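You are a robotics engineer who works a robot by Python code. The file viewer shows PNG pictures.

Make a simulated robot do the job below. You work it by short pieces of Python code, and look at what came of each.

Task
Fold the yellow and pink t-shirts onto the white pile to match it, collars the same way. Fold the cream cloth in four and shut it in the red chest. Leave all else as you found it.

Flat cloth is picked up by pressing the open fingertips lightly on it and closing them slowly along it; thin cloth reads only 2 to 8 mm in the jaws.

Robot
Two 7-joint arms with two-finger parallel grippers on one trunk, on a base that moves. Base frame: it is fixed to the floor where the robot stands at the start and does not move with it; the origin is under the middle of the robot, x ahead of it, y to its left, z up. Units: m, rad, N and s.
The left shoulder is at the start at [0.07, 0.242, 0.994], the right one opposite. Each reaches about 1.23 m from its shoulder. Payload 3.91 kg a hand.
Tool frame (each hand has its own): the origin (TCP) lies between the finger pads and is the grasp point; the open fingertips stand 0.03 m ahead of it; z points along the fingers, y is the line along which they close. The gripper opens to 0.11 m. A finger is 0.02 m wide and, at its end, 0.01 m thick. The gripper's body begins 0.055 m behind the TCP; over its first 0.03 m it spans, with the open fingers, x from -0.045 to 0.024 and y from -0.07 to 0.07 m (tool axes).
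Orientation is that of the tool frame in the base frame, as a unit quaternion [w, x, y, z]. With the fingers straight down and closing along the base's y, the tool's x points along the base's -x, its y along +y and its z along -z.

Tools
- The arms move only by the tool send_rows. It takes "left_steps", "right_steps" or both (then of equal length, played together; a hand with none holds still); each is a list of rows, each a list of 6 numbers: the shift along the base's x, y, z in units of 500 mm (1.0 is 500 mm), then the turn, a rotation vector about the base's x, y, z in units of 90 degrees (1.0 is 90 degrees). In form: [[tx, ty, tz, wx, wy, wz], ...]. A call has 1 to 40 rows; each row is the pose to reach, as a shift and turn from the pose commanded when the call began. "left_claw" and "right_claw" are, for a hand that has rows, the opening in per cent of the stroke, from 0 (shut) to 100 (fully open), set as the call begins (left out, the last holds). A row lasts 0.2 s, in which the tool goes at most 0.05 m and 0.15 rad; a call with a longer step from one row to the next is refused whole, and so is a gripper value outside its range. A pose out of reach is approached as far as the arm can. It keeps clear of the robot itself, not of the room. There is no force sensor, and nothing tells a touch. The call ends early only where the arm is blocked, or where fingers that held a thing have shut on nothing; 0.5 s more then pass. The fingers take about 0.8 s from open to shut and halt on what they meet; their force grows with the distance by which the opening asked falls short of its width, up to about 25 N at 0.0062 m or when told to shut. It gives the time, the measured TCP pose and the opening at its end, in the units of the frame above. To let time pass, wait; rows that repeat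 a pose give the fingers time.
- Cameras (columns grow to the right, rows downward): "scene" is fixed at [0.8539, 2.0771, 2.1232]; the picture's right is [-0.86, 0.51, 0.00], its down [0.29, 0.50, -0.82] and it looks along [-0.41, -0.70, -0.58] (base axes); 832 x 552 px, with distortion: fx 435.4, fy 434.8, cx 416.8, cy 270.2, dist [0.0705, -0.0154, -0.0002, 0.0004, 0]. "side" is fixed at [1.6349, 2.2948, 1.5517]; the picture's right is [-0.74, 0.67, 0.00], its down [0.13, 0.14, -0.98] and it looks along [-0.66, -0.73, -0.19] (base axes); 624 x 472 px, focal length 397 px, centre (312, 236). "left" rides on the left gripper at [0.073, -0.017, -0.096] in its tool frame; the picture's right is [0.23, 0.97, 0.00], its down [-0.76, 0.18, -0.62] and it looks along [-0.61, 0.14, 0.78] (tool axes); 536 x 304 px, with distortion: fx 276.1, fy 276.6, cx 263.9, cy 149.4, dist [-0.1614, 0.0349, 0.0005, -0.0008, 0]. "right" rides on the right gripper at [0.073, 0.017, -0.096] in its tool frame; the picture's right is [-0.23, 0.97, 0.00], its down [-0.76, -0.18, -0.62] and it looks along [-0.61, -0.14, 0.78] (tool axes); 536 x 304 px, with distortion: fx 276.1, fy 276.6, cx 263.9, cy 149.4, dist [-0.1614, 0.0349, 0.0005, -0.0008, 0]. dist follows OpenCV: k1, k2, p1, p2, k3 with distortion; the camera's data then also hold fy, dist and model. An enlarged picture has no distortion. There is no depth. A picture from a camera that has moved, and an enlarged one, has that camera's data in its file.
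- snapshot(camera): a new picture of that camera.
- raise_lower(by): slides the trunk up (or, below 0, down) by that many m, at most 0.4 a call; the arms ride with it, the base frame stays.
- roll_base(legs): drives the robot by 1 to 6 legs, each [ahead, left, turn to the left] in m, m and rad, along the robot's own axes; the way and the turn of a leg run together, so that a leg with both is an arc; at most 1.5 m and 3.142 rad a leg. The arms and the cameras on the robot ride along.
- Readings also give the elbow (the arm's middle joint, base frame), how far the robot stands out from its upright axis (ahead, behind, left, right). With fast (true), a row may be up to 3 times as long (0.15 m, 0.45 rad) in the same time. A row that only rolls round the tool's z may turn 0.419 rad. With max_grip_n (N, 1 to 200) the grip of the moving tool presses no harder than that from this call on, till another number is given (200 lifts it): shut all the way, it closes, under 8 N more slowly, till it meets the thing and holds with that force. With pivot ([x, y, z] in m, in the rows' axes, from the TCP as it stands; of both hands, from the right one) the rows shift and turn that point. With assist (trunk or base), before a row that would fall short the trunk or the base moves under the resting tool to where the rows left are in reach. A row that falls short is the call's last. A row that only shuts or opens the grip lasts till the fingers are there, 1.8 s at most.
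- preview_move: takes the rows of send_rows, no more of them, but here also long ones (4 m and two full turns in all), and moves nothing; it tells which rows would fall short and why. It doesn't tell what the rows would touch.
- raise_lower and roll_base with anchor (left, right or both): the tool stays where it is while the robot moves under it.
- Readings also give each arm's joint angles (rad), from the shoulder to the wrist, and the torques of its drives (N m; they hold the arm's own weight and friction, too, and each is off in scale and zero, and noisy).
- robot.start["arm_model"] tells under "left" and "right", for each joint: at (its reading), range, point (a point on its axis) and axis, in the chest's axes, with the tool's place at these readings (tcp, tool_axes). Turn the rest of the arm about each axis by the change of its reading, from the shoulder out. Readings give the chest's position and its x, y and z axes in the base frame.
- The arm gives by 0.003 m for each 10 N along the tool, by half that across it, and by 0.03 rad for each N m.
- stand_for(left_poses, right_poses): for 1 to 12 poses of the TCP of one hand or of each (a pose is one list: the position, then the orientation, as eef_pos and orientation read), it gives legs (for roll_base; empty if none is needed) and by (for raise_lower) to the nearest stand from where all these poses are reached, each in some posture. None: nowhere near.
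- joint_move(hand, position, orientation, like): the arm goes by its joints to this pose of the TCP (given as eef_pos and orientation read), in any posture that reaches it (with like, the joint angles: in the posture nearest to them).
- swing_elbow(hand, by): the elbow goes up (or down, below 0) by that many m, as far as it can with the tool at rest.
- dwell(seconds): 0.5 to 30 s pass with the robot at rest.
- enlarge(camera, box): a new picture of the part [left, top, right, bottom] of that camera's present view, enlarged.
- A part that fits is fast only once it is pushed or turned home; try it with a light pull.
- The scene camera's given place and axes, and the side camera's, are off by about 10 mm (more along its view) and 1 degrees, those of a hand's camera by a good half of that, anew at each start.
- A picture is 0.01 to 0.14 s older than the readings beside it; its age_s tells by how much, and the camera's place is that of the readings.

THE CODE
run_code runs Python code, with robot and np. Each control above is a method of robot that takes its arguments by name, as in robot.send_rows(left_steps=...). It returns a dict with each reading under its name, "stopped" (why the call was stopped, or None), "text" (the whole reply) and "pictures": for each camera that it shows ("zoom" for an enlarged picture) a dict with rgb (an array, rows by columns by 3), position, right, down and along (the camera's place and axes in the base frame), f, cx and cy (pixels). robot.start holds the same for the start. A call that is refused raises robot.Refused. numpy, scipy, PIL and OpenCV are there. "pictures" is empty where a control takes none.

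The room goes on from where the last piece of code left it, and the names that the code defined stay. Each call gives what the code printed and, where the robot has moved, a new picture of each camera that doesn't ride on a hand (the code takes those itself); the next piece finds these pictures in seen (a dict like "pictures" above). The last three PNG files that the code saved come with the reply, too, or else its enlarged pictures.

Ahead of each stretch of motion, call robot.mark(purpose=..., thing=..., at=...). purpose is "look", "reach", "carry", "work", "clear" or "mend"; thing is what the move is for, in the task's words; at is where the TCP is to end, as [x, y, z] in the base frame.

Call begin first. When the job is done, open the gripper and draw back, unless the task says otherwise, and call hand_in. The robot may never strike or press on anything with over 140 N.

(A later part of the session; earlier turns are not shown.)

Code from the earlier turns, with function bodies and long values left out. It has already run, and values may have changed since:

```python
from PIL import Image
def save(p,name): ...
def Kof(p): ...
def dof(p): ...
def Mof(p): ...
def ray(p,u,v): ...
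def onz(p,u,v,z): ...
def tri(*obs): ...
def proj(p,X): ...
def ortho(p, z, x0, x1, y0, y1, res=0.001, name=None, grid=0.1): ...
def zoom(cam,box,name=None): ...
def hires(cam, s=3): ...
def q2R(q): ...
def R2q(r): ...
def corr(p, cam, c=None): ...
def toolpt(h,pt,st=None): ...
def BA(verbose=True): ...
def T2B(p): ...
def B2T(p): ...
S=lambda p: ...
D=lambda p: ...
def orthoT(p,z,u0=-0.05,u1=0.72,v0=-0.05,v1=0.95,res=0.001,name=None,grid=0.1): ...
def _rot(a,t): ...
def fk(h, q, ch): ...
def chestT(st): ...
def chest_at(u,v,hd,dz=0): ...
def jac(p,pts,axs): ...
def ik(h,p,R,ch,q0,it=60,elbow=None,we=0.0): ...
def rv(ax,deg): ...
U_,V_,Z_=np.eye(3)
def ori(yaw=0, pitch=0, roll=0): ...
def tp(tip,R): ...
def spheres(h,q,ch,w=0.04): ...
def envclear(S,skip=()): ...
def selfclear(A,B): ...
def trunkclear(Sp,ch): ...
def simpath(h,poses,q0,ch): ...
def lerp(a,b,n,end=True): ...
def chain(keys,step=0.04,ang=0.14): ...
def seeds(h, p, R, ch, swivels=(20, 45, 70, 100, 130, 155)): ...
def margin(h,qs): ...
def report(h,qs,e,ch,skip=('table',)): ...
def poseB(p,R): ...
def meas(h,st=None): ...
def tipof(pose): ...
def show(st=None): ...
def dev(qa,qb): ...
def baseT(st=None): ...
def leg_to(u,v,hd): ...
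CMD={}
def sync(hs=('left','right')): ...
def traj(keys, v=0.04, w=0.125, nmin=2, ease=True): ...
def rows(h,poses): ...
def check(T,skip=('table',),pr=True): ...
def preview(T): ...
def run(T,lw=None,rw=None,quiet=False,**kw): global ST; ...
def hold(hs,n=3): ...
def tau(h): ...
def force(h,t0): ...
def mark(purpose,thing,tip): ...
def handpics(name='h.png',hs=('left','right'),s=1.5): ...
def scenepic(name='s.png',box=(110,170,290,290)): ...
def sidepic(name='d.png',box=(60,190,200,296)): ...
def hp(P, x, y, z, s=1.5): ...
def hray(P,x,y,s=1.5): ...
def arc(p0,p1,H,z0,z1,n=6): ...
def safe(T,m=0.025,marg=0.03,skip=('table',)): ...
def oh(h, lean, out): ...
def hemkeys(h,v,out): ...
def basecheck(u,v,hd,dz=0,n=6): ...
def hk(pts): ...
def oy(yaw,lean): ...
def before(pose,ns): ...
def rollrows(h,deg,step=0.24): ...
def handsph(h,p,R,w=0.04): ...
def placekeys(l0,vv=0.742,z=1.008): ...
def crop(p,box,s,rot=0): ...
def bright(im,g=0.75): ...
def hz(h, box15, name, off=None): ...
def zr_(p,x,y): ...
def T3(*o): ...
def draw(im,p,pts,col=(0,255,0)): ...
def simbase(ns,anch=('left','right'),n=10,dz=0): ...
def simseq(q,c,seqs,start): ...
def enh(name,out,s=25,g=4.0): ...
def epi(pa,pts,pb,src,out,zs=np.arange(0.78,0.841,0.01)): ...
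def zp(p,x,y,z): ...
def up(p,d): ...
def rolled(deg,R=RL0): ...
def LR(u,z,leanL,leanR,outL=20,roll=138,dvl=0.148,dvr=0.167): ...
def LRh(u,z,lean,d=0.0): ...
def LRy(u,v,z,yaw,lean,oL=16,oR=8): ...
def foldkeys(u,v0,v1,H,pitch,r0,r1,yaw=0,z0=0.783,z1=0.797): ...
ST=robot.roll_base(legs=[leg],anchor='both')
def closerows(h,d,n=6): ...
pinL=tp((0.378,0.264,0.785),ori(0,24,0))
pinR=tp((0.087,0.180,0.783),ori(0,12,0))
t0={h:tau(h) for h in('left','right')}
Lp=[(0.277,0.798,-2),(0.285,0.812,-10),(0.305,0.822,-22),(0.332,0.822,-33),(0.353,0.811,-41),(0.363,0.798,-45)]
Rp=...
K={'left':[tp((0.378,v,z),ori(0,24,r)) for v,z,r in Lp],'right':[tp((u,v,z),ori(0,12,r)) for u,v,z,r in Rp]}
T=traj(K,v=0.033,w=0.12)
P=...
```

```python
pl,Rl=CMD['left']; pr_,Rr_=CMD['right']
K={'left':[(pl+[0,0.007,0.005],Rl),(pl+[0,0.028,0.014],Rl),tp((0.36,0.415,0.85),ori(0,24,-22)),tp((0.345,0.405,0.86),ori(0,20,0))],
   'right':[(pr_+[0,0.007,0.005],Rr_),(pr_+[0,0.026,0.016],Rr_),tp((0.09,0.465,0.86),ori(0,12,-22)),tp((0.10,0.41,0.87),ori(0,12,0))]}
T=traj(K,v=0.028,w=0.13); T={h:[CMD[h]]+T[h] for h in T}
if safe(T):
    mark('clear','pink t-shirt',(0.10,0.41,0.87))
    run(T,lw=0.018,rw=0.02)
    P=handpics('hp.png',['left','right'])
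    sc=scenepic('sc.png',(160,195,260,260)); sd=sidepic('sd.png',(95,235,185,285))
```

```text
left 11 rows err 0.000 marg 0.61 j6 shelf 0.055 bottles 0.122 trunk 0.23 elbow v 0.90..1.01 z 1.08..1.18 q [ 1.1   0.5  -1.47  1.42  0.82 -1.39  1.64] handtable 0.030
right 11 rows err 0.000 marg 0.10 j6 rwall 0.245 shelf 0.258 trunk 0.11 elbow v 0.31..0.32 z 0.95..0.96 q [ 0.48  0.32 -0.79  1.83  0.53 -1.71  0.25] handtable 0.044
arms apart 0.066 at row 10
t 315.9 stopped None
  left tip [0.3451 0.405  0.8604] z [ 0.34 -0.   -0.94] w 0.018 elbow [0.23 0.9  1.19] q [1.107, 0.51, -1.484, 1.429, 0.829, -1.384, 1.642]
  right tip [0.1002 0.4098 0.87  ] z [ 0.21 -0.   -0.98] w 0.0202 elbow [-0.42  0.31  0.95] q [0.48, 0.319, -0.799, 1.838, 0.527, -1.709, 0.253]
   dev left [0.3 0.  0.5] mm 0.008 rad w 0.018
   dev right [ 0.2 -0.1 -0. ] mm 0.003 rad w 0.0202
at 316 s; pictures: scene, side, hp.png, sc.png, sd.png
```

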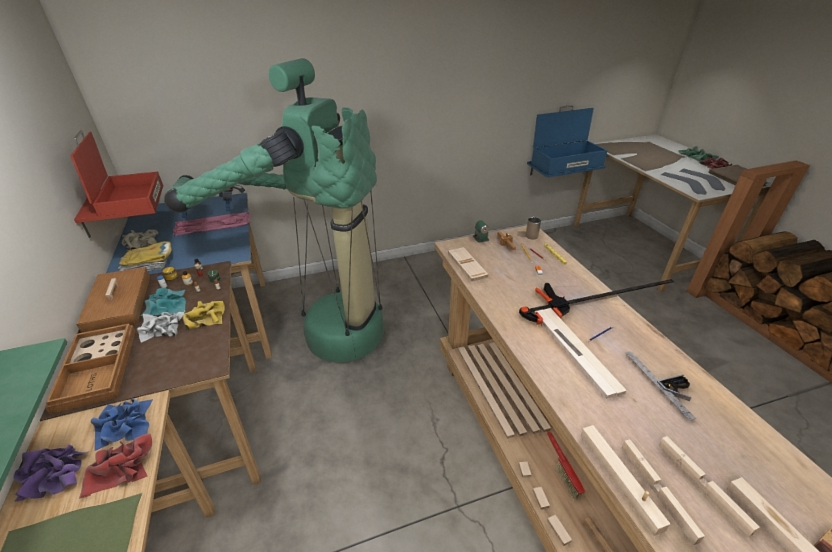

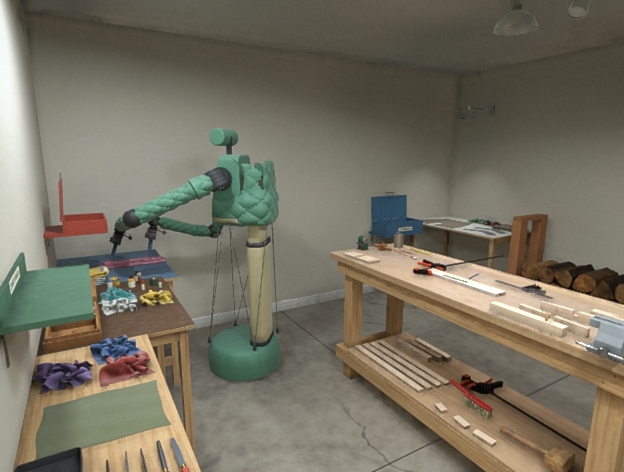

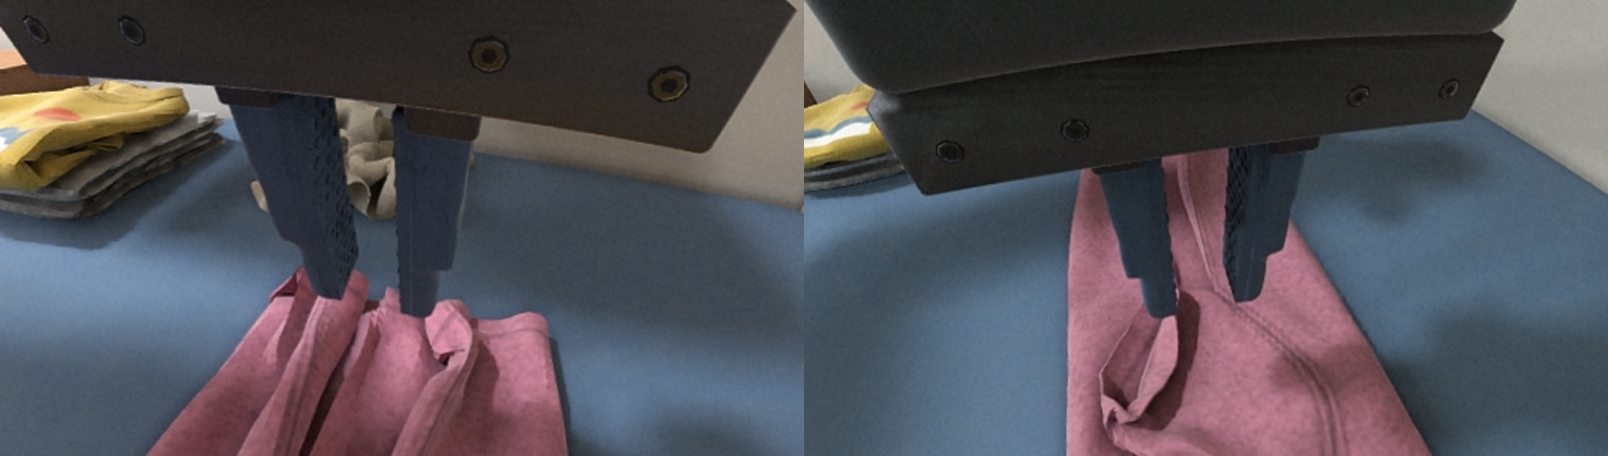

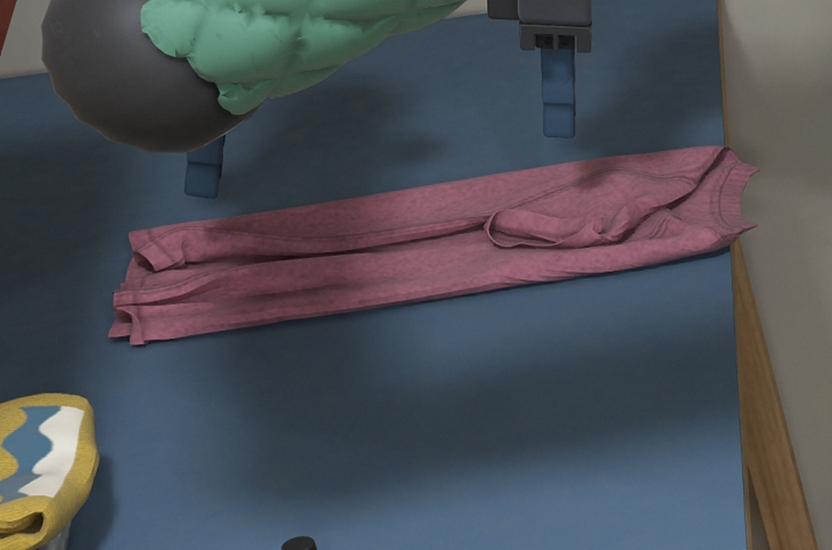

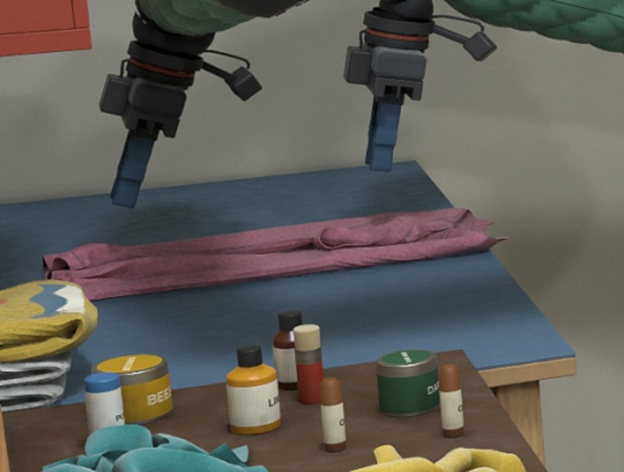

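```python
im=orthoT(sc,0.789,-0.05,0.45,0.25,0.56,0.0006,grid=0.05); Image.fromarray(bright(im)).save('o.png')
pR=hz('right',(1040,250,1340,456),'a.png')
pL=hz('left',(250,250,590,456),'b.png')
T3(hray(P,465,310),(sc,160,248)); T3(hray(P,1125,420),(sc,603,232)); T3(hray(P,1180,290),(sc,492,218))
for x,y in((545,320),(567,450),(150,452),(1290,220),(1430,450),(1068,300),(1068,450)): print((x,y),hp(P,x,y,0.79))
```

```text
[0.3933 0.3748 0.8051] [0.0052 0.0052]
[0.0862 0.4533 0.8017] [0.0018 0.0018]
[0.1607 0.4139 0.805 ] [0.0005 0.0005]
(545, 320) [0.4218 0.3278 0.79  ]
(567, 450) [0.3435 0.3222 0.79  ]
(150, 452) [0.2976 0.4826 0.79  ]
(1290, 220) [0.2224 0.3194 0.79  ]
(1430, 450) [0.0405 0.3175 0.79  ]
(1068, 300) [0.183  0.4849 0.79  ]
(1068, 450) [0.0842 0.4838 0.79  ]
at 316 s; pictures: o.png, a.png, b.png
```

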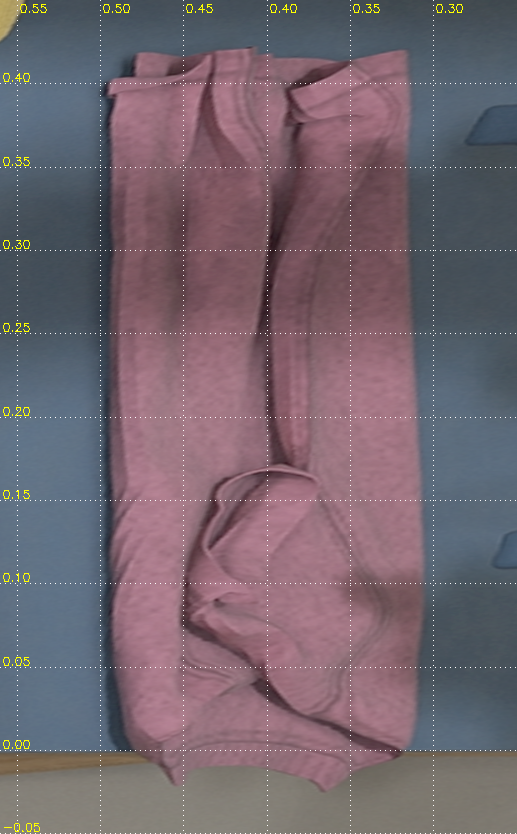

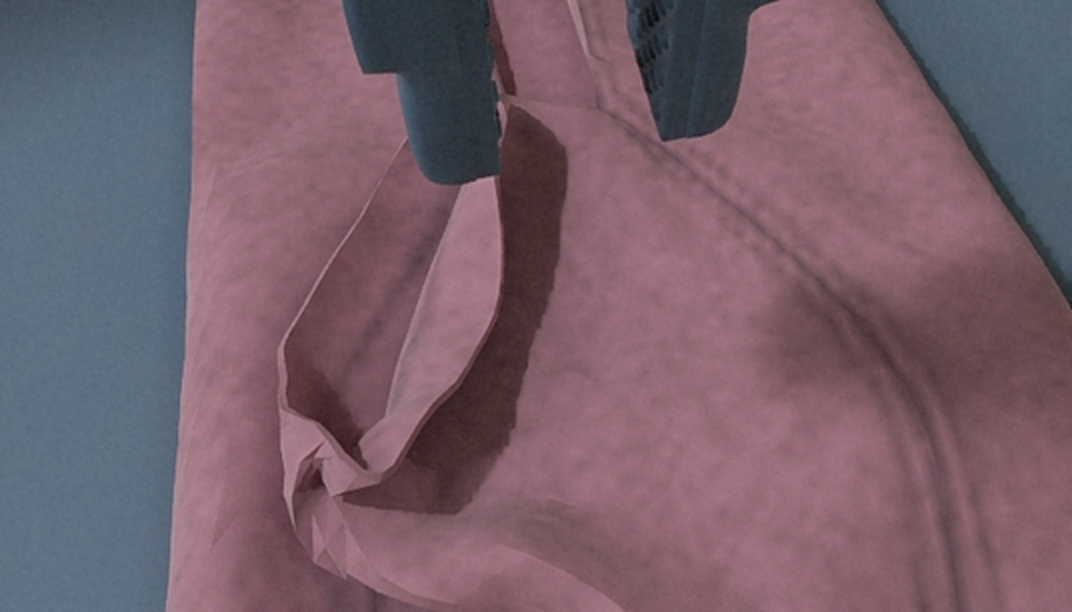

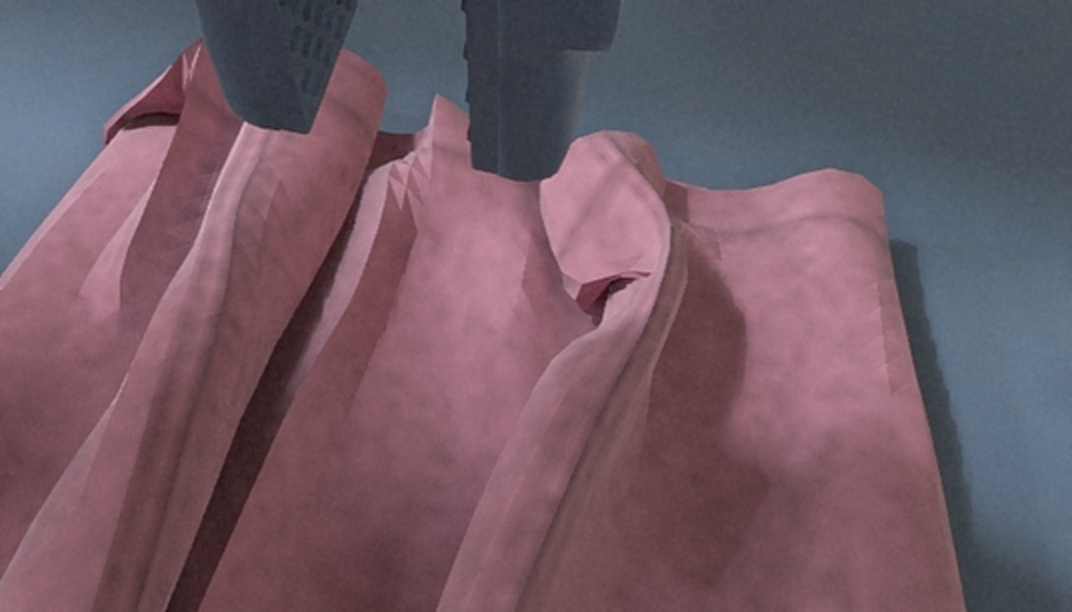

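```python
RLb=ori(0,20,0); RRb=ori(0,12,0)
K={'left':[tp((0.378,0.335,0.825),RLb),tp((0.385,0.328,0.798),RLb),tp((0.385,0.36,0.797),RLb),tp((0.385,0.385,0.796),RLb),tp((0.385,0.392,0.787),RLb)],
   'right':[tp((0.118,0.378,0.83),RRb),tp((0.122,0.375,0.803),RRb),tp((0.122,0.41,0.802),RRb),tp((0.122,0.445,0.80),RRb),tp((0.122,0.452,0.7885),RRb)]}
T=traj(K,v=0.025)
t0={h:tau(h) for h in('left','right')}
if safe(T):
    mark('work','pink t-shirt',(0.122,0.452,0.7885))
    run(T)
    P=handpics('hp.png',['left','right'])
    sc=scenepic('sc.png',(160,195,260,260))
```

```text
left 10 rows err 0.000 marg 0.63 j6 shelf 0.041 pile 0.195 trunk 0.22 elbow v 0.80..0.88 z 1.16..1.18 q [ 1.07  0.43 -1.5   1.2   0.81 -1.25  1.56] handtable 0.048
right 10 rows err 0.000 marg 0.30 j6 rwall 0.239 shelf 0.253 trunk 0.10 elbow v 0.30..0.34 z 0.93..0.95 q [ 0.44  0.25 -0.86  1.7   0.45 -1.59  0.26] handtable 0.051
arms apart 0.070 at row 0
t 318.4 stopped None
  left tip [0.385  0.3909 0.7887] z [ 0.34 -0.   -0.94] w 0.0182 elbow [0.21 0.86 1.16] q [1.065, 0.429, -1.496, 1.203, 0.815, -1.248, 1.559]
  right tip [0.1215 0.4519 0.7897] z [ 0.21 -0.01 -0.98] w 0.02 elbow [-0.41  0.34  0.94] q [0.445, 0.258, -0.871, 1.703, 0.445, -1.581, 0.262]
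   dev left [ 0.1 -1.   1.7] mm 0.004 rad w 0.0182
   dev right [-0.5  0.   1.2] mm 0.005 rad w 0.02
at 318 s; pictures: scene, side, hp.png, sc.png
```

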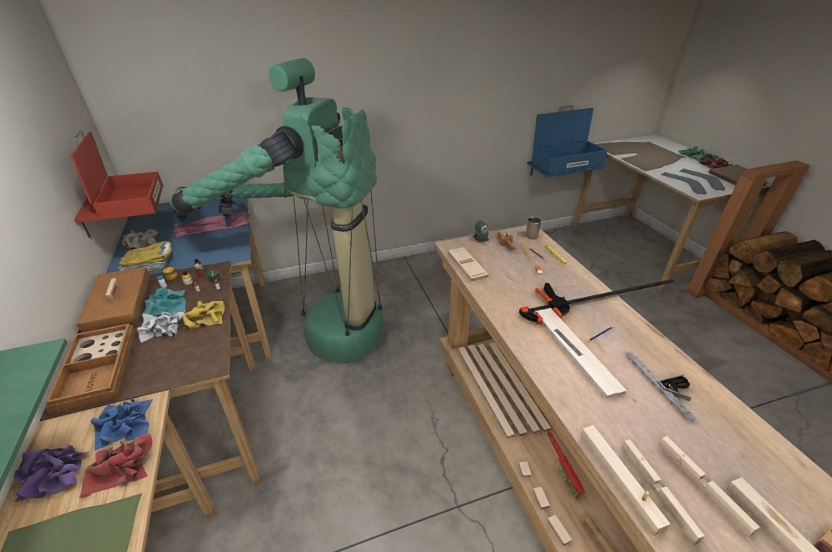

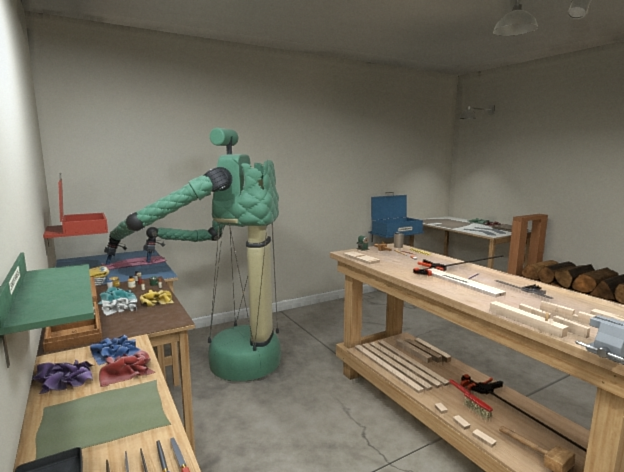

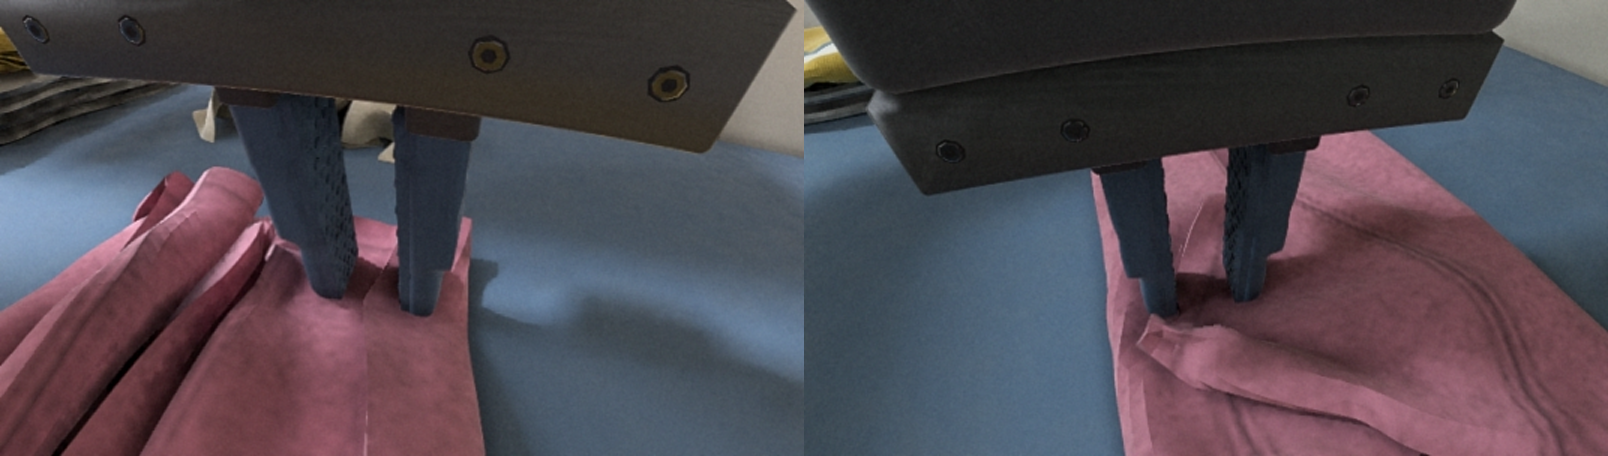

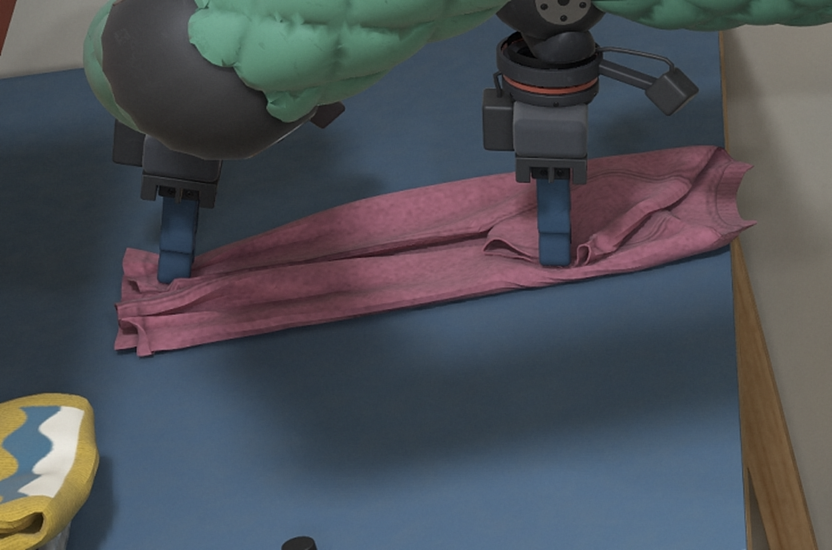

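```python
im=orthoT(sc,0.789,-0.05,0.45,0.25,0.56,0.0006,grid=0.05); Image.fromarray(bright(im)).save('o.png')
for x,y in((470,220),(468,330),(485,450),(1360,135),(1600,315),(1100,230),(1122,450)): print((x,y),hp(P,x,y,0.789))
```

```text
(470, 220) [0.4332 0.3652 0.789 ]
(468, 330) [0.3699 0.3605 0.789 ]
(485, 450) [0.3337 0.3532 0.789 ]
(1360, 135) [0.2197 0.3306 0.789 ]
(1600, 315) [0.0638 0.3083 0.789 ]
(1100, 230) [0.1675 0.4901 0.789 ]
(1122, 450) [0.0658 0.4874 0.789 ]
at 318 s; pictures: o.png
```

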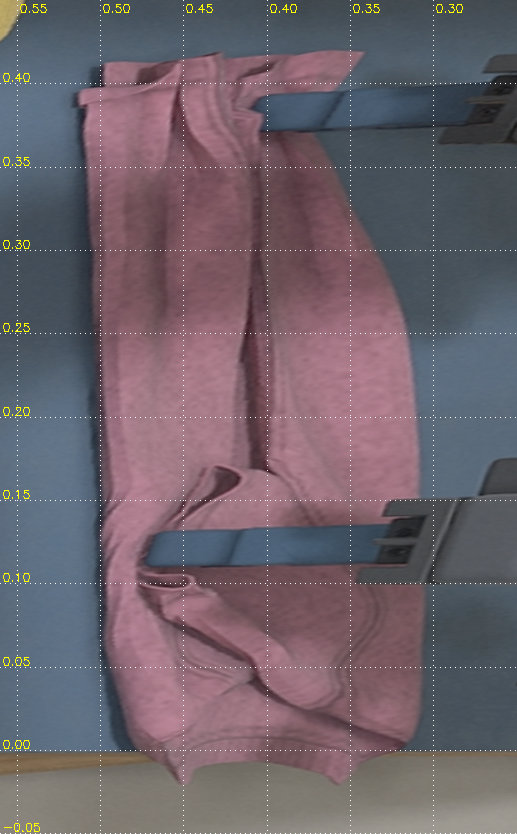

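```python
pl,Rl=CMD['left']; pr_,Rr_=CMD['right']
K={'left':[(pl+[-0.008,-0.028,0],Rl),(pl+[-0.042,-0.037,0],Rl)],'right':[(pr_+[-0.008,-0.003,0],Rr_),(pr_+[-0.042,-0.004,0],Rr_)]}
T=traj(K,v=0.014)
if safe(T):
    mark('work','pink t-shirt',(0.08,0.448,0.7885))
    run(T)
    P=handpics('hp.png',['left','right'])
    sc=scenepic('sc.png',(165,195,265,260))
    im=orthoT(sc,0.789,-0.09,0.41,0.25,0.56,0.0006,grid=0.05); Image.fromarray(bright(im)).save('o.png')
```

```text
left 7 rows err 0.000 marg 0.72 j6 shelf 0.045 pile 0.200 trunk 0.22 elbow v 0.83..0.85 z 1.15..1.16 q [ 1.06  0.37 -1.51  1.2   0.8  -1.29  1.61] handtable 0.048
right 7 rows err 0.000 marg 0.42 j6 shelf 0.256 rwall 0.269 trunk 0.10 elbow v 0.33..0.34 z 0.93..0.94 q [ 0.39  0.32 -0.86  1.79  0.46 -1.59  0.27] handtable 0.051
arms apart 0.103 at row 0
t 320.1 stopped None
  left tip [0.3431 0.354  0.7884] z [ 0.34 -0.   -0.94] w 0.0178 elbow [0.2  0.83 1.16] q [1.066, 0.368, -1.51, 1.204, 0.799, -1.285, 1.616]
  right tip [0.0799 0.4474 0.7891] z [ 0.21 -0.   -0.98] w 0.0202 elbow [-0.45  0.33  0.93] q [0.396, 0.318, -0.862, 1.792, 0.447, -1.59, 0.272]
   dev left [ 0.2 -1.   1.4] mm 0.003 rad w 0.0178
   dev right [-0.2 -0.5  0.6] mm 0.004 rad w 0.0202
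at 320 s; pictures: scene, side, hp.png, sc.png, o.png
```

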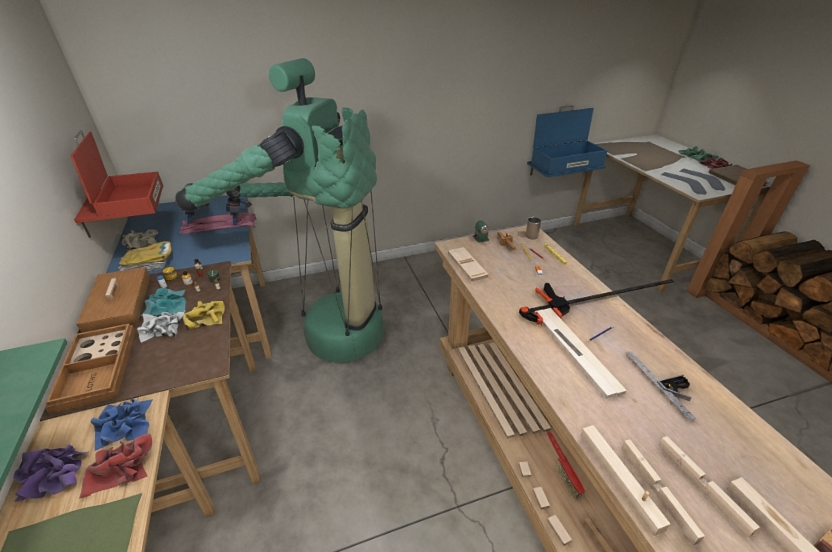

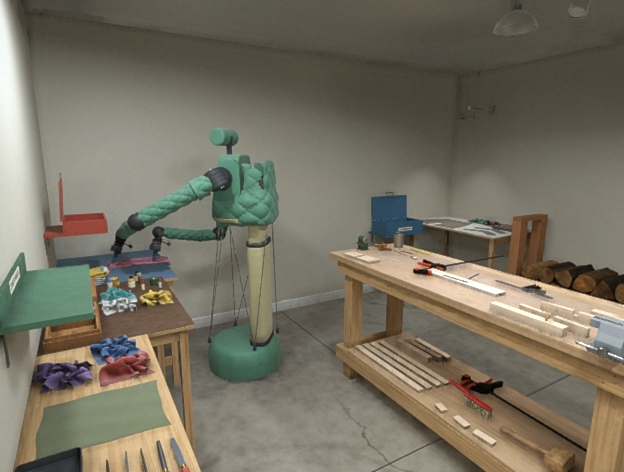

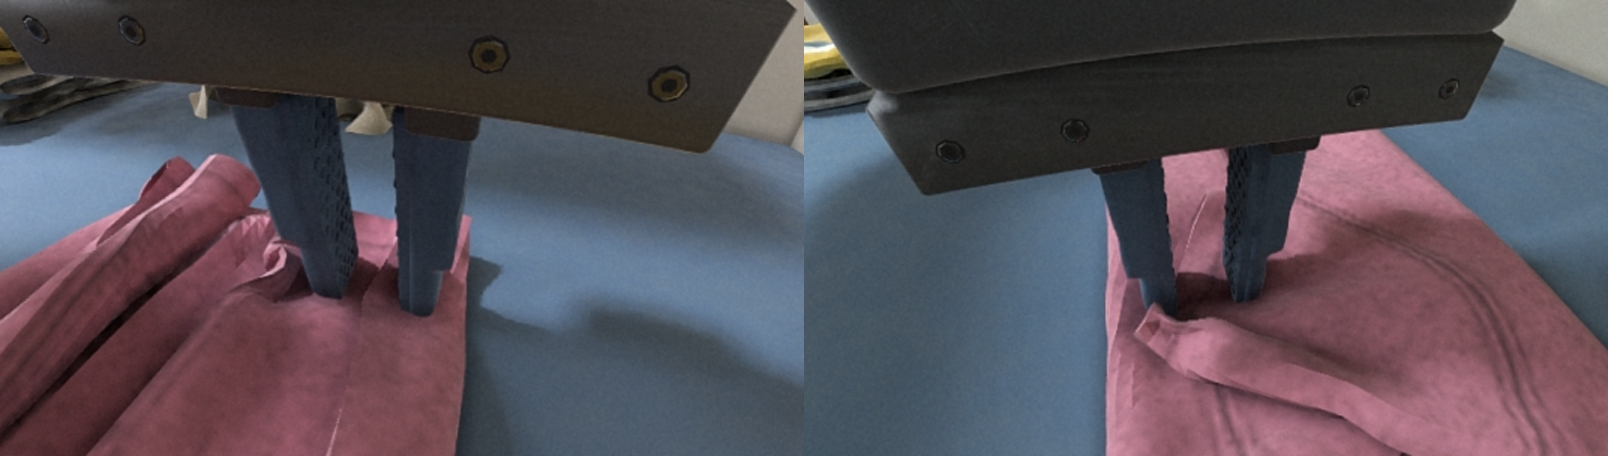

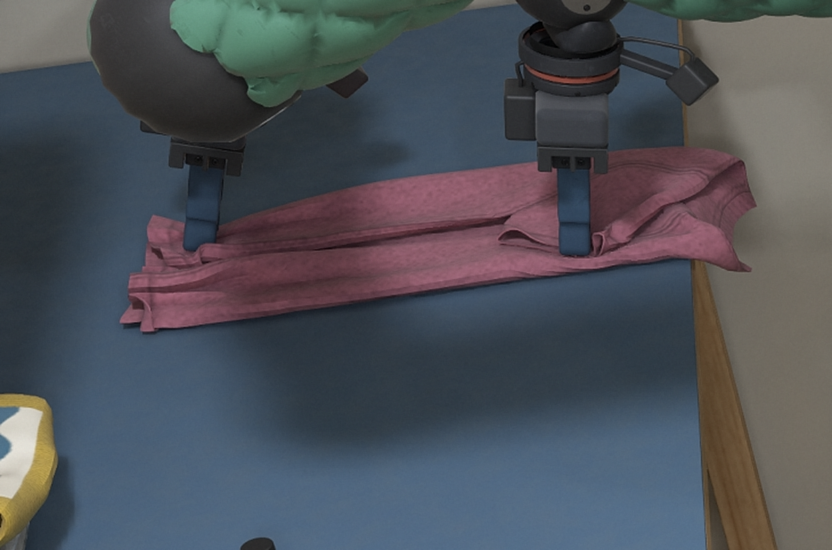

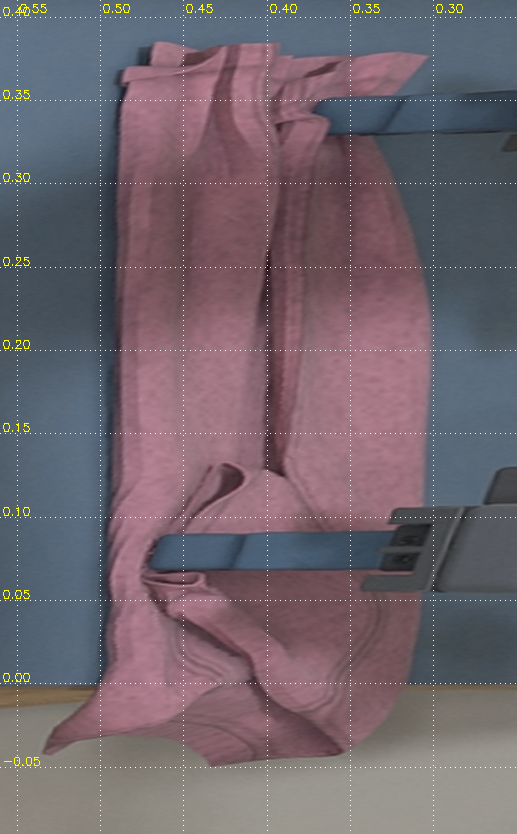

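```python
s2=scenepic('a.png',(232,205,266,232))
d2=sidepic('b.png',(150,250,184,275))
```

```text
at 320 s; pictures: a.png, b.png
```

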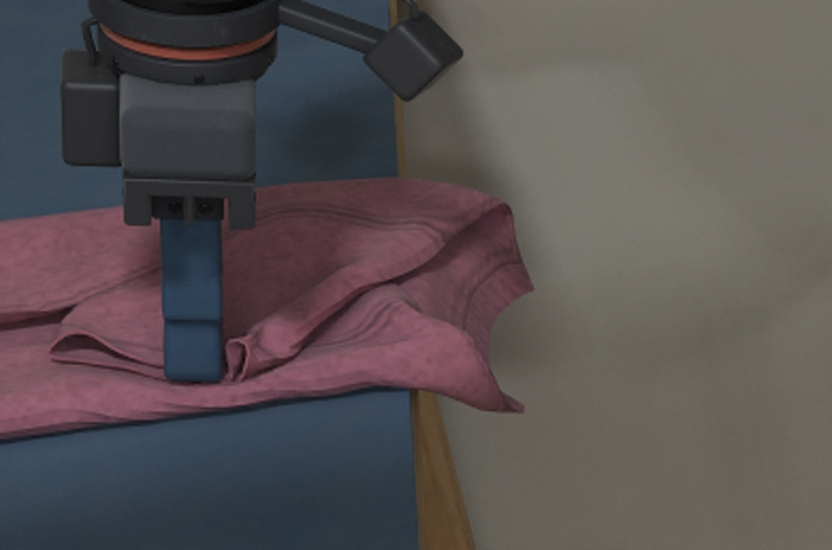

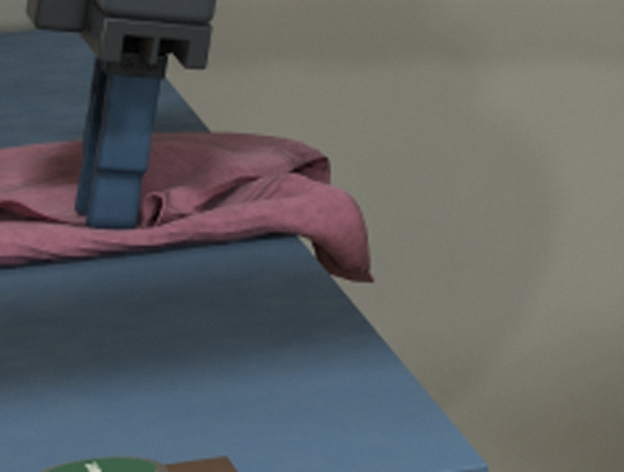

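```python
print('neck tip L',end=' '); T3((s2,524,410),(d2,373,281))
print('shoulder R',end=' '); T3((s2,510,205),(d2,329,158))
print('shoulder L top',end=' '); T3((s2,478,352),(d2,362,210))
print('edge L at table',end=' '); T3((s2,412,389),(d2,299,236))
def hc(h,lean,toe=0):
    # hand with vertical closing plane, camera outward; toe>0 turns the fingers inward
    return rv(Z_,-toe if h=='left' else toe)@oh(h,lean,0)
vL,vR=0.468,0.338
def halfkeys(h,v,toe):
    return [tp((-0.07,v,0.80),hc(h,70,toe)),tp((-0.008,v,0.78),hc(h,70,toe)),tp((-0.05,v,0.88),hc(h,55,toe)),tp((-0.03,v,0.96),hc(h,30,toe*0.5)),tp((0.07,v,0.96),hc(h,0,0)),tp((0.17,v,0.88),hc(h,-20,0)),tp((0.20,v,0.815),hc(h,-30,0))]
for ns,dz in [(baseT(),0),(baseT(),0.09),((-0.50,0.90,-44),0.09),((-0.52,0.92,-38),0.09)]:
    q,c=simbase(ns,dz=dz); print(np.round(ns,2),dz)
    kl=[tp((0.30,0.40,0.88),ori(0,20,0)),tp((0.10,0.52,0.92),oy(-45,30))]+halfkeys('left',vL,8); kr=[tp((0.06,0.40,0.88),ori(0,12,0)),tp((-0.03,0.33,0.88),oy(45,35))]+halfkeys('right',vR,0)
    st=dict(CMD)
    for i,j in ((0,4),(4,6),(6,9)):
        q=simseq(q,c,{'left':kl[i:j],'right':kr[i:j]},st); st={'left':kl[j-1],'right':kr[j-1]}
```

```text
neck tip L [-0.0365  0.4501  0.7449] [0. 0.]
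shoulder R [-0.0412  0.331   0.7765] [0.0005 0.0005]
shoulder L top [-0.0278  0.4797  0.7879] [0.001 0.001]
edge L at table [0.     0.483  0.7791] [0.0003 0.0003]
[ -0.47   0.82 -36.14] 0
   left err 0.007 marg 0.02 j3 shelf 0.082 bottles 0.217 trunk 0.17 elbow v 0.58..0.94 z 1.15..1.24 q [ 1.3  -0.11 -2.55  1.73  0.57 -1.92  1.28]
   right err 0.000 marg 0.30 j6 rwall 0.132 shelf 0.295 trunk 0.11 elbow v 0.20..0.34 z 0.93..1.04 q [ 0.11  0.72 -0.83  1.84 -0.27 -0.23 -0.69]
   apart 0.037
   left err 0.000 marg 0.02 j3 shelf 0.182 lid 0.288 trunk 0.18 elbow v 0.61..0.74 z 1.23..1.38 q [ 1.57  0.23 -2.12  2.12  0.97 -1.55  1.02]
   right err 0.000 marg 0.32 j4 rwall 0.036 shelf 0.411 trunk 0.19 elbow v 0.10..0.27 z 0.99..1.17 q [ 0.8   0.92 -1.25  2.19  0.74 -1.14 -0.94]
   apart 0.027
   left err 0.000 marg 0.40 j4 shelf 0.029 pile 0.175 trunk 0.24 elbow v 0.74..0.92 z 1.24..1.39 q [ 1.25  0.53 -1.85  1.32  1.96 -1.19 -0.31]
   right err 0.000 marg 0.20 j6 rwall 0.036 shelf 0.113 trunk 0.18 elbow v 0.10..0.30 z 1.16..1.18 q [ 1.08  0.07 -1.47  0.82  1.25 -1.81 -1.42]
   apart 0.024
[ -0.47   0.82 -36.14] 0.09
   left err 0.011 marg 0.02 j6 shelf 0.086 pile 0.245 trunk 0.15 elbow v 0.66..0.93 z 1.20..1.27 q [ 1.08 -0.02 -2.45  1.53  0.33 -1.91  1.13]
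   right err 0.000 marg 0.45 j6 rwall 0.145 shelf 0.295 trunk 0.09 elbow v 0.21..0.36 z 1.01..1.11 q [ 0.05  0.6  -0.77  1.64 -0.43 -0.08 -0.63]
   apart 0.038
   left err 0.000 marg 0.10 j6 shelf 0.159 lid 0.293 trunk 0.16 elbow v 0.67..0.77 z 1.22..1.35 q [ 1.32  0.28 -2.06  2.01  0.76 -1.61  0.92]
   right err 0.000 marg 0.44 j4 rwall 0.040 shelf 0.411 trunk 0.16 elbow v 0.10..0.33 z 1.04..1.25 q [ 0.81  0.89 -1.41  2.08  0.63 -0.99 -0.89]
   apart 0.027
   left err 0.000 marg 0.39 j6 shelf 0.035 pile 0.175 trunk 0.24 elbow v 0.77..0.92 z 1.26..1.36 q [ 1.08  0.47 -1.73  1.16  1.85 -1.21 -0.39]
   right err 0.000 marg 0.34 j2 rwall 0.040 shelf 0.113 trunk 0.15 elbow v 0.10..0.37 z 1.23..1.26 q [ 1.04 -0.06 -1.58  0.53  1.29 -1.66 -1.55]
   apart 0.024
[ -0.5   0.9 -44. ] 0.09
   left err 0.000 marg 0.06 j6 shelf 0.093 pile 0.245 trunk 0.17 elbow v 0.70..0.94 z 1.21..1.28 q [ 1.07  0.08 -2.32  1.43  0.3  -1.85  1.04]
   right err 0.000 marg 0.50 j6 rwall 0.244 shelf 0.295 trunk 0.09 elbow v 0.31..0.44 z 1.04..1.10 q [ 0.36  0.57 -1.03  1.44  0.17  0.01 -1.09]
   apart 0.038
   left err 0.000 marg 0.16 j6 shelf 0.167 bottles 0.318 trunk 0.17 elbow v 0.72..0.81 z 1.21..1.33 q [ 1.28  0.38 -1.94  1.89  0.77 -1.61  0.83]
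   right err 0.000 marg 0.66 j4 rwall 0.136 shelf 0.411 trunk 0.17 elbow v 0.20..0.36 z 1.06..1.25 q [ 0.93  0.75 -1.44  1.86  0.82 -0.92 -1.13]
   apart 0.027
   left err 0.000 marg 0.40 j6 shelf 0.042 pile 0.175 trunk 0.23 elbow v 0.81..0.93 z 1.24..1.34 q [ 1.03  0.48 -1.58  0.98  1.83 -1.28 -0.43]
   right err 0.068 marg 0.02 j4 shelf 0.115 rwall 0.136 trunk 0.12 elbow v 0.20..0.53 z 1.25..1.28 q [ 1.08 -0.34 -1.65  0.05  1.27 -1.61 -1.86]
   apart 0.019
[ -0.52   0.92 -38.  ] 0.09
   left err 0.013 marg 0.11 j4 shelf 0.100 pile 0.244 trunk 0.15 elbow v 0.71..0.94 z 1.23..1.32 q [ 1.12 -0.08 -2.44  1.32  0.41 -1.74  1.05]
   right err 0.000 marg 0.52 j6 rwall 0.244 shelf 0.295 trunk 0.11 elbow v 0.31..0.44 z 1.04..1.11 q [ 0.3   0.61 -0.92  1.43  0.14  0.02 -1.05]
   apart 0.038
   left err 0.000 marg 0.13 j3 shelf 0.228 bottles 0.342 trunk 0.16 elbow v 0.73..0.82 z 1.24..1.38 q [ 1.38  0.22 -2.05  1.78  0.87 -1.48  0.81]
   right err 0.000 marg 0.66 j4 rwall 0.139 shelf 0.411 trunk 0.17 elbow v 0.20..0.37 z 1.06..1.26 q [ 0.89  0.84 -1.38  1.85  0.84 -0.9  -1.13]
   apart 0.027
   left err 0.000 marg 0.52 j3 shelf 0.047 pile 0.175 trunk 0.21 elbow v 0.82..0.93 z 1.24..1.38 q [ 1.08  0.26 -1.66  0.72  1.9  -1.33 -0.56]
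   right err 0.068 marg 0.02 j4 shelf 0.115 rwall 0.139 trunk 0.14 elbow v 0.20..0.54 z 1.26..1.28 q [ 1.09 -0.24 -1.6   0.05  1.27 -1.61 -1.87]
   apart 0.019
at 320 s; pictures: none, as the robot has not moved
```

```python
def padpose(u,z,lam,w,v,yaw=0):
    # lower pad's tip corner at (u,z)
    R=rv(Z_,yaw)@oh('right',lam,0); n=np.array([np.cos(np.radians(lam)),0,np.sin(np.radians(lam))])
    return tp(np.array([u,v,z])+rv(Z_,yaw)@n*w/2,R)
vm=0.402
kr=[tp((0.075,0.445,0.84),ori(0,12,0)),tp((-0.03,0.42,0.87),oy(45,40)),tp((-0.10,vm,0.82),oh('right',85,0)),padpose(-0.07,0.722,115,0.06,vm),padpose(-0.009,0.752,115,0.06,vm),padpose(-0.005,0.778,91,0.06,vm),
    tp((-0.005,vm,0.784),oh('right',91,0)),tp((-0.10,vm,0.82),oh('right',95,0)),tp((-0.11,vm,0.88),oh('right',65,0)),tp((0.0,vm,0.93),oh('right',15,0)),tp((0.11,vm,0.88),oh('right',-22,0)),tp((0.15,vm,0.82),oh('right',-38,0))]
for ns,dz in [(baseT(),0),(baseT(),0.09),((-0.49,0.87,-40),0.09)]:
    q,c=simbase(ns,dz=dz); print(np.round(ns,2),dz)
    st=dict(CMD)
    for i,j in ((0,4),(4,7),(7,9),(9,12)):
        q=simseq(q,c,{'right':kr[i:j]},st); st={'right':kr[j-1]}
```

```text
[ -0.47   0.82 -36.14] 0
   right err 0.000 marg 0.33 j2 rwall 0.154 shelf 0.288 trunk -0.06 elbow v 0.22..0.68 z 0.88..1.02 q [-0.3  -0.07  0.05  1.48 -0.77  1.05 -0.83]
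   apart 0.335
   right err 0.000 marg 0.31 j2 rwall 0.308 brown 0.477 trunk -0.07 elbow v 0.56..0.68 z 0.87..0.88 q [-0.26  0.15 -0.24  1.74 -1.14  0.4  -0.36]
   apart 0.263
   right err 0.000 marg 0.29 j4 rwall 0.107 brown 0.477 trunk 0.02 elbow v 0.17..0.63 z 0.88..1.11 q [ 0.28  1.01 -1.18  2.22 -0.46 -0.56 -0.32]
   apart 0.335
   right err 0.000 marg 0.11 j6 rwall 0.040 shelf 0.089 trunk 0.18 elbow v 0.10..0.29 z 1.11..1.17 q [ 1.09  0.1  -1.58  0.98  1.4  -1.9  -1.26]
   apart -0.078
[ -0.47   0.82 -36.14] 0.09
   right err 0.000 marg 0.33 j2 rwall 0.172 shelf 0.288 trunk -0.06 elbow v 0.24..0.67 z 0.96..1.09 q [-0.2  -0.07  0.08  1.2  -0.73  1.2  -0.96]
   apart 0.335
   right err 0.000 marg 0.30 j2 rwall 0.308 brown 0.477 trunk -0.07 elbow v 0.62..0.66 z 0.96..0.96 q [-0.24  0.04 -0.14  1.51 -1.04  0.58 -0.59]
   apart 0.263
   right err 0.000 marg 0.44 j2 rwall 0.146 brown 0.477 trunk -0.02 elbow v 0.21..0.65 z 0.96..1.15 q [ 0.17  0.92 -1.13  2.05 -0.64 -0.46 -0.22]
   apart 0.335
   right err 0.000 marg 0.23 j6 rwall 0.052 shelf 0.089 trunk 0.16 elbow v 0.11..0.34 z 1.15..1.24 q [ 1.03  0.   -1.66  0.75  1.38 -1.78 -1.37]
   apart -0.081
[ -0.49   0.87 -40.  ] 0.09
   right err 0.000 marg 0.47 j2 rwall 0.231 shelf 0.288 trunk -0.01 elbow v 0.29..0.63 z 0.95..1.09 q [-0.08  0.07 -0.16  1.1  -0.5   1.14 -1.04]
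   apart 0.335
   right err 0.000 marg 0.44 j2 rwall 0.308 brown 0.477 trunk -0.02 elbow v 0.56..0.62 z 0.95..0.96 q [-0.08  0.2  -0.37  1.41 -0.71  0.47 -0.74]
   apart 0.263
   right err 0.000 marg 0.55 j4 rwall 0.198 brown 0.477 trunk 0.03 elbow v 0.26..0.59 z 0.96..1.15 q [ 0.29  0.89 -1.16  1.96 -0.48 -0.36 -0.33]
   apart 0.335
   right err 0.000 marg 0.15 j2 shelf 0.089 rwall 0.089 trunk 0.13 elbow v 0.15..0.49 z 1.15..1.30 q [ 1.06 -0.26 -1.86  0.26  1.52 -1.72 -1.67]
   apart -0.073
at 320 s; pictures: none, as the robot has not moved
```

```python
def rep(h,q0,c,start,ks):
    qs,e=simpath(h,chain([start]+ks),q0,c); return qs,e,report(h,qs,e,c)+' maxstep %.2f'%np.abs(np.diff(qs,axis=0)).max()
for ns,dz in [(baseT(),0),(baseT(),0.09),((-0.49,0.87,-40),0.09)]:
    q,c=simbase(ns,dz=dz); print(np.round(ns,2),dz)
    for sw,qq in seeds('right',*kr[4],c,swivels=(30,50,70)):
        if abs(qq[6])>2 or abs(qq[4])>2 or qq[0]>2: continue
        qs,e,r=rep('right',qq,c,kr[4],kr[5:])
        print('  ',sw,np.round(qq,2),np.round(fk('right',qq,c)[2][3],2),r,np.round(qs[-1],2))
```

```text
[ -0.47   0.82 -36.14] 0
   30 [-0.12  0.35 -0.55  1.5   0.1   0.79 -1.41] [-0.67  0.47  0.89] err 0.002 marg 0.02 j6 shelf 0.089 rwall 0.186 trunk 0.08 elbow v 0.25..0.47 z 0.89..1.12 maxstep 0.25 [ 1.    0.09 -1.4   0.98  1.22 -1.99 -1.28]
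   50 [ 0.05  0.52 -0.88  1.5   0.56  0.87 -1.73] [-0.66  0.36  0.92] err 0.019 marg 0.02 j6 shelf 0.089 rwall 0.186 trunk 0.02 elbow v 0.25..0.55 z 0.87..1.12 maxstep 0.29 [ 1.    0.09 -1.4   0.98  1.22 -1.99 -1.28]
   70 [ 0.15  0.58 -1.06  1.5   0.75  0.94 -1.85] [-0.64  0.31  0.94] err 0.050 marg 0.02 j6 shelf 0.089 rwall 0.187 trunk -0.03 elbow v 0.25..0.63 z 0.86..1.12 maxstep 0.60 [ 1.    0.09 -1.4   0.98  1.22 -1.99 -1.28]
[ -0.47   0.82 -36.14] 0.09
   30 [-0.05  0.29 -0.58  1.23  0.08  0.98 -1.41] [-0.63  0.47  0.97] err 0.003 marg 0.02 j6 shelf 0.089 rwall 0.233 trunk 0.05 elbow v 0.30..0.47 z 0.97..1.14 maxstep 0.32 [ 0.82 -0.04 -1.09  0.75  0.78 -1.98 -1.49]
   50 [ 0.09  0.43 -0.92  1.23  0.49  1.03 -1.65] [-0.62  0.38  0.99] err 0.031 marg 0.02 j6 shelf 0.089 pile 0.253 trunk 0.02 elbow v 0.35..0.54 z 0.96..1.14 maxstep 0.32 [ 0.82 -0.05 -1.07  0.75  0.76 -1.99 -1.49]
   70 [ 0.2   0.49 -1.15  1.23  0.73  1.11 -1.77] [-0.59  0.33  1.02] err 0.068 marg 0.02 j2 shelf 0.099 rwall 0.230 trunk -0.04 elbow v 0.29..0.62 z 0.95..1.11 maxstep 0.53 [ 0.62 -0.38  0.03  0.75 -0.58 -1.99 -1.97]
[ -0.49   0.87 -40.  ] 0.09
   30 [ 0.06  0.25 -0.59  1.11  0.01  0.99 -1.31] [-0.62  0.52  0.97] err 0.000 marg 0.14 j6 shelf 0.089 rwall 0.190 trunk 0.05 elbow v 0.25..0.52 z 0.97..1.22 maxstep 0.58 [ 0.99 -0.26 -1.31  0.26  0.94 -1.79 -1.7 ]
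   50 [ 0.18  0.38 -0.93  1.11  0.42  1.03 -1.53] [-0.61  0.44  0.99] err 0.003 marg 0.02 j6 shelf 0.089 pile 0.253 trunk 0.09 elbow v 0.40..0.50 z 0.99..1.21 maxstep 0.58 [ 0.94 -0.28 -0.91  0.26  0.52 -1.83 -1.74]
   70 [ 0.34  0.45 -1.26  1.11  0.76  1.13 -1.69] [-0.59  0.37  1.03] err 0.027 marg 0.02 j6 shelf 0.089 pile 0.253 trunk 0.02 elbow v 0.32..0.59 z 0.96..1.21 maxstep 0.58 [ 0.92 -0.29 -0.73  0.26  0.33 -1.84 -1.77]
at 320 s; pictures: none, as the robot has not moved
```

```python
kr=[tp((0.075,0.445,0.84),ori(0,12,0)),tp((-0.03,0.42,0.87),oy(45,40)),tp((-0.10,vm,0.82),oh('right',85,0)),padpose(-0.07,0.722,115,0.06,vm),padpose(-0.009,0.752,115,0.06,vm),padpose(-0.005,0.778,91,0.06,vm),
    tp((-0.005,vm,0.784),oh('right',91,0)),tp((-0.12,vm,0.82),oh('right',95,0)),tp((-0.13,vm,0.88),oh('right',65,0)),tp((-0.02,vm,0.93),oh('right',15,0)),tp((0.09,vm,0.88),oh('right',-20,0)),tp((0.13,vm,0.82),oh('right',-30,0))]
kl=[tp((0.16,0.43,0.85),oy(-70,10)),tp((0.14,0.42,0.788),oh('left',0,14))]
for ns,dz in [((-0.461,1.003,-20.8),0),((-0.461,1.003,-20.8),0.07),((-0.45,0.95,-25),0.07),((-0.46,0.95,-33),0.07),((-0.46,0.90,-25),0.07)]:
    c0=chestT(ST)
    q,c=simbase(ns,anch=('right',),dz=dz); print(np.round(ns,2),dz)
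    st=dict(CMD); q0=q['right']
    for i,j in ((0,4),(4,7),(7,9),(9,12)):
        qs,e,r=rep('right',q0,c,st['right'],kr[i:j]); q0=qs[-1]; print('   ',r,np.round(q0,2)); st={'right':kr[j-1]}
```

```text
[ -0.46   1.   -20.8 ] 0
    err 0.000 marg 0.42 j4 rwall 0.237 shelf 0.288 trunk 0.06 elbow v 0.30..0.67 z 0.89..1.16 maxstep 0.19 [-0.28  0.24  0.19  1.37 -0.34  1.04 -0.91]
    err 0.000 marg 0.64 j2 rwall 0.308 brown 0.477 trunk 0.05 elbow v 0.56..0.67 z 0.88..0.94 maxstep 0.20 [-0.31  0.45  0.    1.64 -0.5   0.41 -0.67]
    err 0.000 marg 0.41 j4 rwall 0.297 brown 0.477 trunk 0.12 elbow v 0.36..0.61 z 0.93..1.18 maxstep 0.20 [-0.7   1.07 -0.02  2.11 -0.37 -0.15 -0.34]
    err 0.000 marg 0.08 j6 shelf 0.113 rwall 0.185 trunk 0.23 elbow v 0.25..0.37 z 1.11..1.29 maxstep 0.35 [ 0.84  0.6  -1.07  1.21  1.09 -1.92 -1.42]
[ -0.46   1.   -20.8 ] 0.07
    err 0.000 marg 0.53 j4 rwall 0.251 shelf 0.288 trunk 0.05 elbow v 0.31..0.66 z 0.95..1.20 maxstep 0.20 [-0.2   0.22  0.18  1.15 -0.35  1.18 -0.97]
    err 0.000 marg 0.62 j2 rwall 0.308 brown 0.477 trunk 0.05 elbow v 0.59..0.66 z 0.95..0.98 maxstep 0.20 [-0.26  0.38  0.01  1.47 -0.51  0.54 -0.74]
    err 0.000 marg 0.53 j4 rwall 0.308 brown 0.477 trunk 0.10 elbow v 0.39..0.63 z 0.98..1.20 maxstep 0.20 [-0.6   0.97 -0.12  1.98 -0.44 -0.07 -0.37]
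    err 0.000 marg 0.24 j6 shelf 0.113 rwall 0.183 trunk 0.23 elbow v 0.25..0.39 z 1.19..1.32 maxstep 0.32 [ 0.89  0.57 -1.25  1.08  1.17 -1.76 -1.45]
[ -0.45   0.95 -25.  ] 0.07
    err 0.000 marg 0.48 j4 rwall 0.224 shelf 0.288 trunk 0.02 elbow v 0.29..0.67 z 0.94..1.16 maxstep 0.20 [-0.22  0.13  0.17  1.21 -0.47  1.17 -0.95]
    err 0.000 marg 0.52 j2 rwall 0.308 brown 0.477 trunk 0.01 elbow v 0.60..0.67 z 0.94..0.97 maxstep 0.20 [-0.26  0.29 -0.02  1.53 -0.68  0.53 -0.67]
    err 0.000 marg 0.47 j4 rwall 0.278 brown 0.477 trunk 0.07 elbow v 0.34..0.64 z 0.96..1.19 maxstep 0.24 [-0.47  1.   -0.34  2.04 -0.62 -0.18 -0.22]
    err 0.000 marg 0.26 j6 shelf 0.113 rwall 0.140 trunk 0.22 elbow v 0.20..0.34 z 1.19..1.29 maxstep 0.30 [ 0.94  0.49 -1.38  1.13  1.23 -1.75 -1.36]
[ -0.46   0.95 -33.  ] 0.07
    err 0.000 marg 0.54 j6 rwall 0.260 shelf 0.288 trunk 0.04 elbow v 0.32..0.63 z 0.95..1.12 maxstep 0.20 [-0.12  0.22 -0.1   1.16 -0.34  1.12 -1.03]
    err 0.000 marg 0.60 j2 rwall 0.308 brown 0.477 trunk 0.03 elbow v 0.56..0.63 z 0.94..0.97 maxstep 0.21 [-0.12  0.37 -0.28  1.47 -0.49  0.47 -0.79]
    err 0.000 marg 0.51 j4 rwall 0.279 brown 0.477 trunk 0.09 elbow v 0.34..0.60 z 0.97..1.17 maxstep 0.21 [-0.12  1.01 -0.66  2.   -0.36 -0.19 -0.45]
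    err 0.000 marg 0.33 j6 shelf 0.113 rwall 0.147 trunk 0.21 elbow v 0.21..0.36 z 1.17..1.28 maxstep 0.30 [ 1.07  0.29 -1.6   0.96  1.35 -1.68 -1.42]
[ -0.46   0.9  -25.  ] 0.07
    err 0.000 marg 0.41 j2 rwall 0.185 shelf 0.288 trunk -0.02 elbow v 0.25..0.68 z 0.94..1.14 maxstep 0.24 [-0.23  0.01  0.26  1.26 -0.62  1.19 -0.91]
    err 0.000 marg 0.39 j2 rwall 0.308 brown 0.477 trunk -0.03 elbow v 0.62..0.68 z 0.94..0.95 maxstep 0.21 [-0.28  0.15  0.05  1.57 -0.9   0.56 -0.57]
    err 0.000 marg 0.42 j4 rwall 0.199 brown 0.477 trunk 0.02 elbow v 0.26..0.66 z 0.95..1.20 maxstep 0.32 [-0.33  1.06 -0.57  2.09 -0.8  -0.33 -0.01]
    err 0.000 marg 0.25 j6 rwall 0.098 shelf 0.113 trunk 0.22 elbow v 0.16..0.30 z 1.18..1.26 maxstep 0.33 [ 0.93  0.45 -1.38  1.16  1.23 -1.76 -1.29]
at 320 s; pictures: none, as the robot has not moved
```

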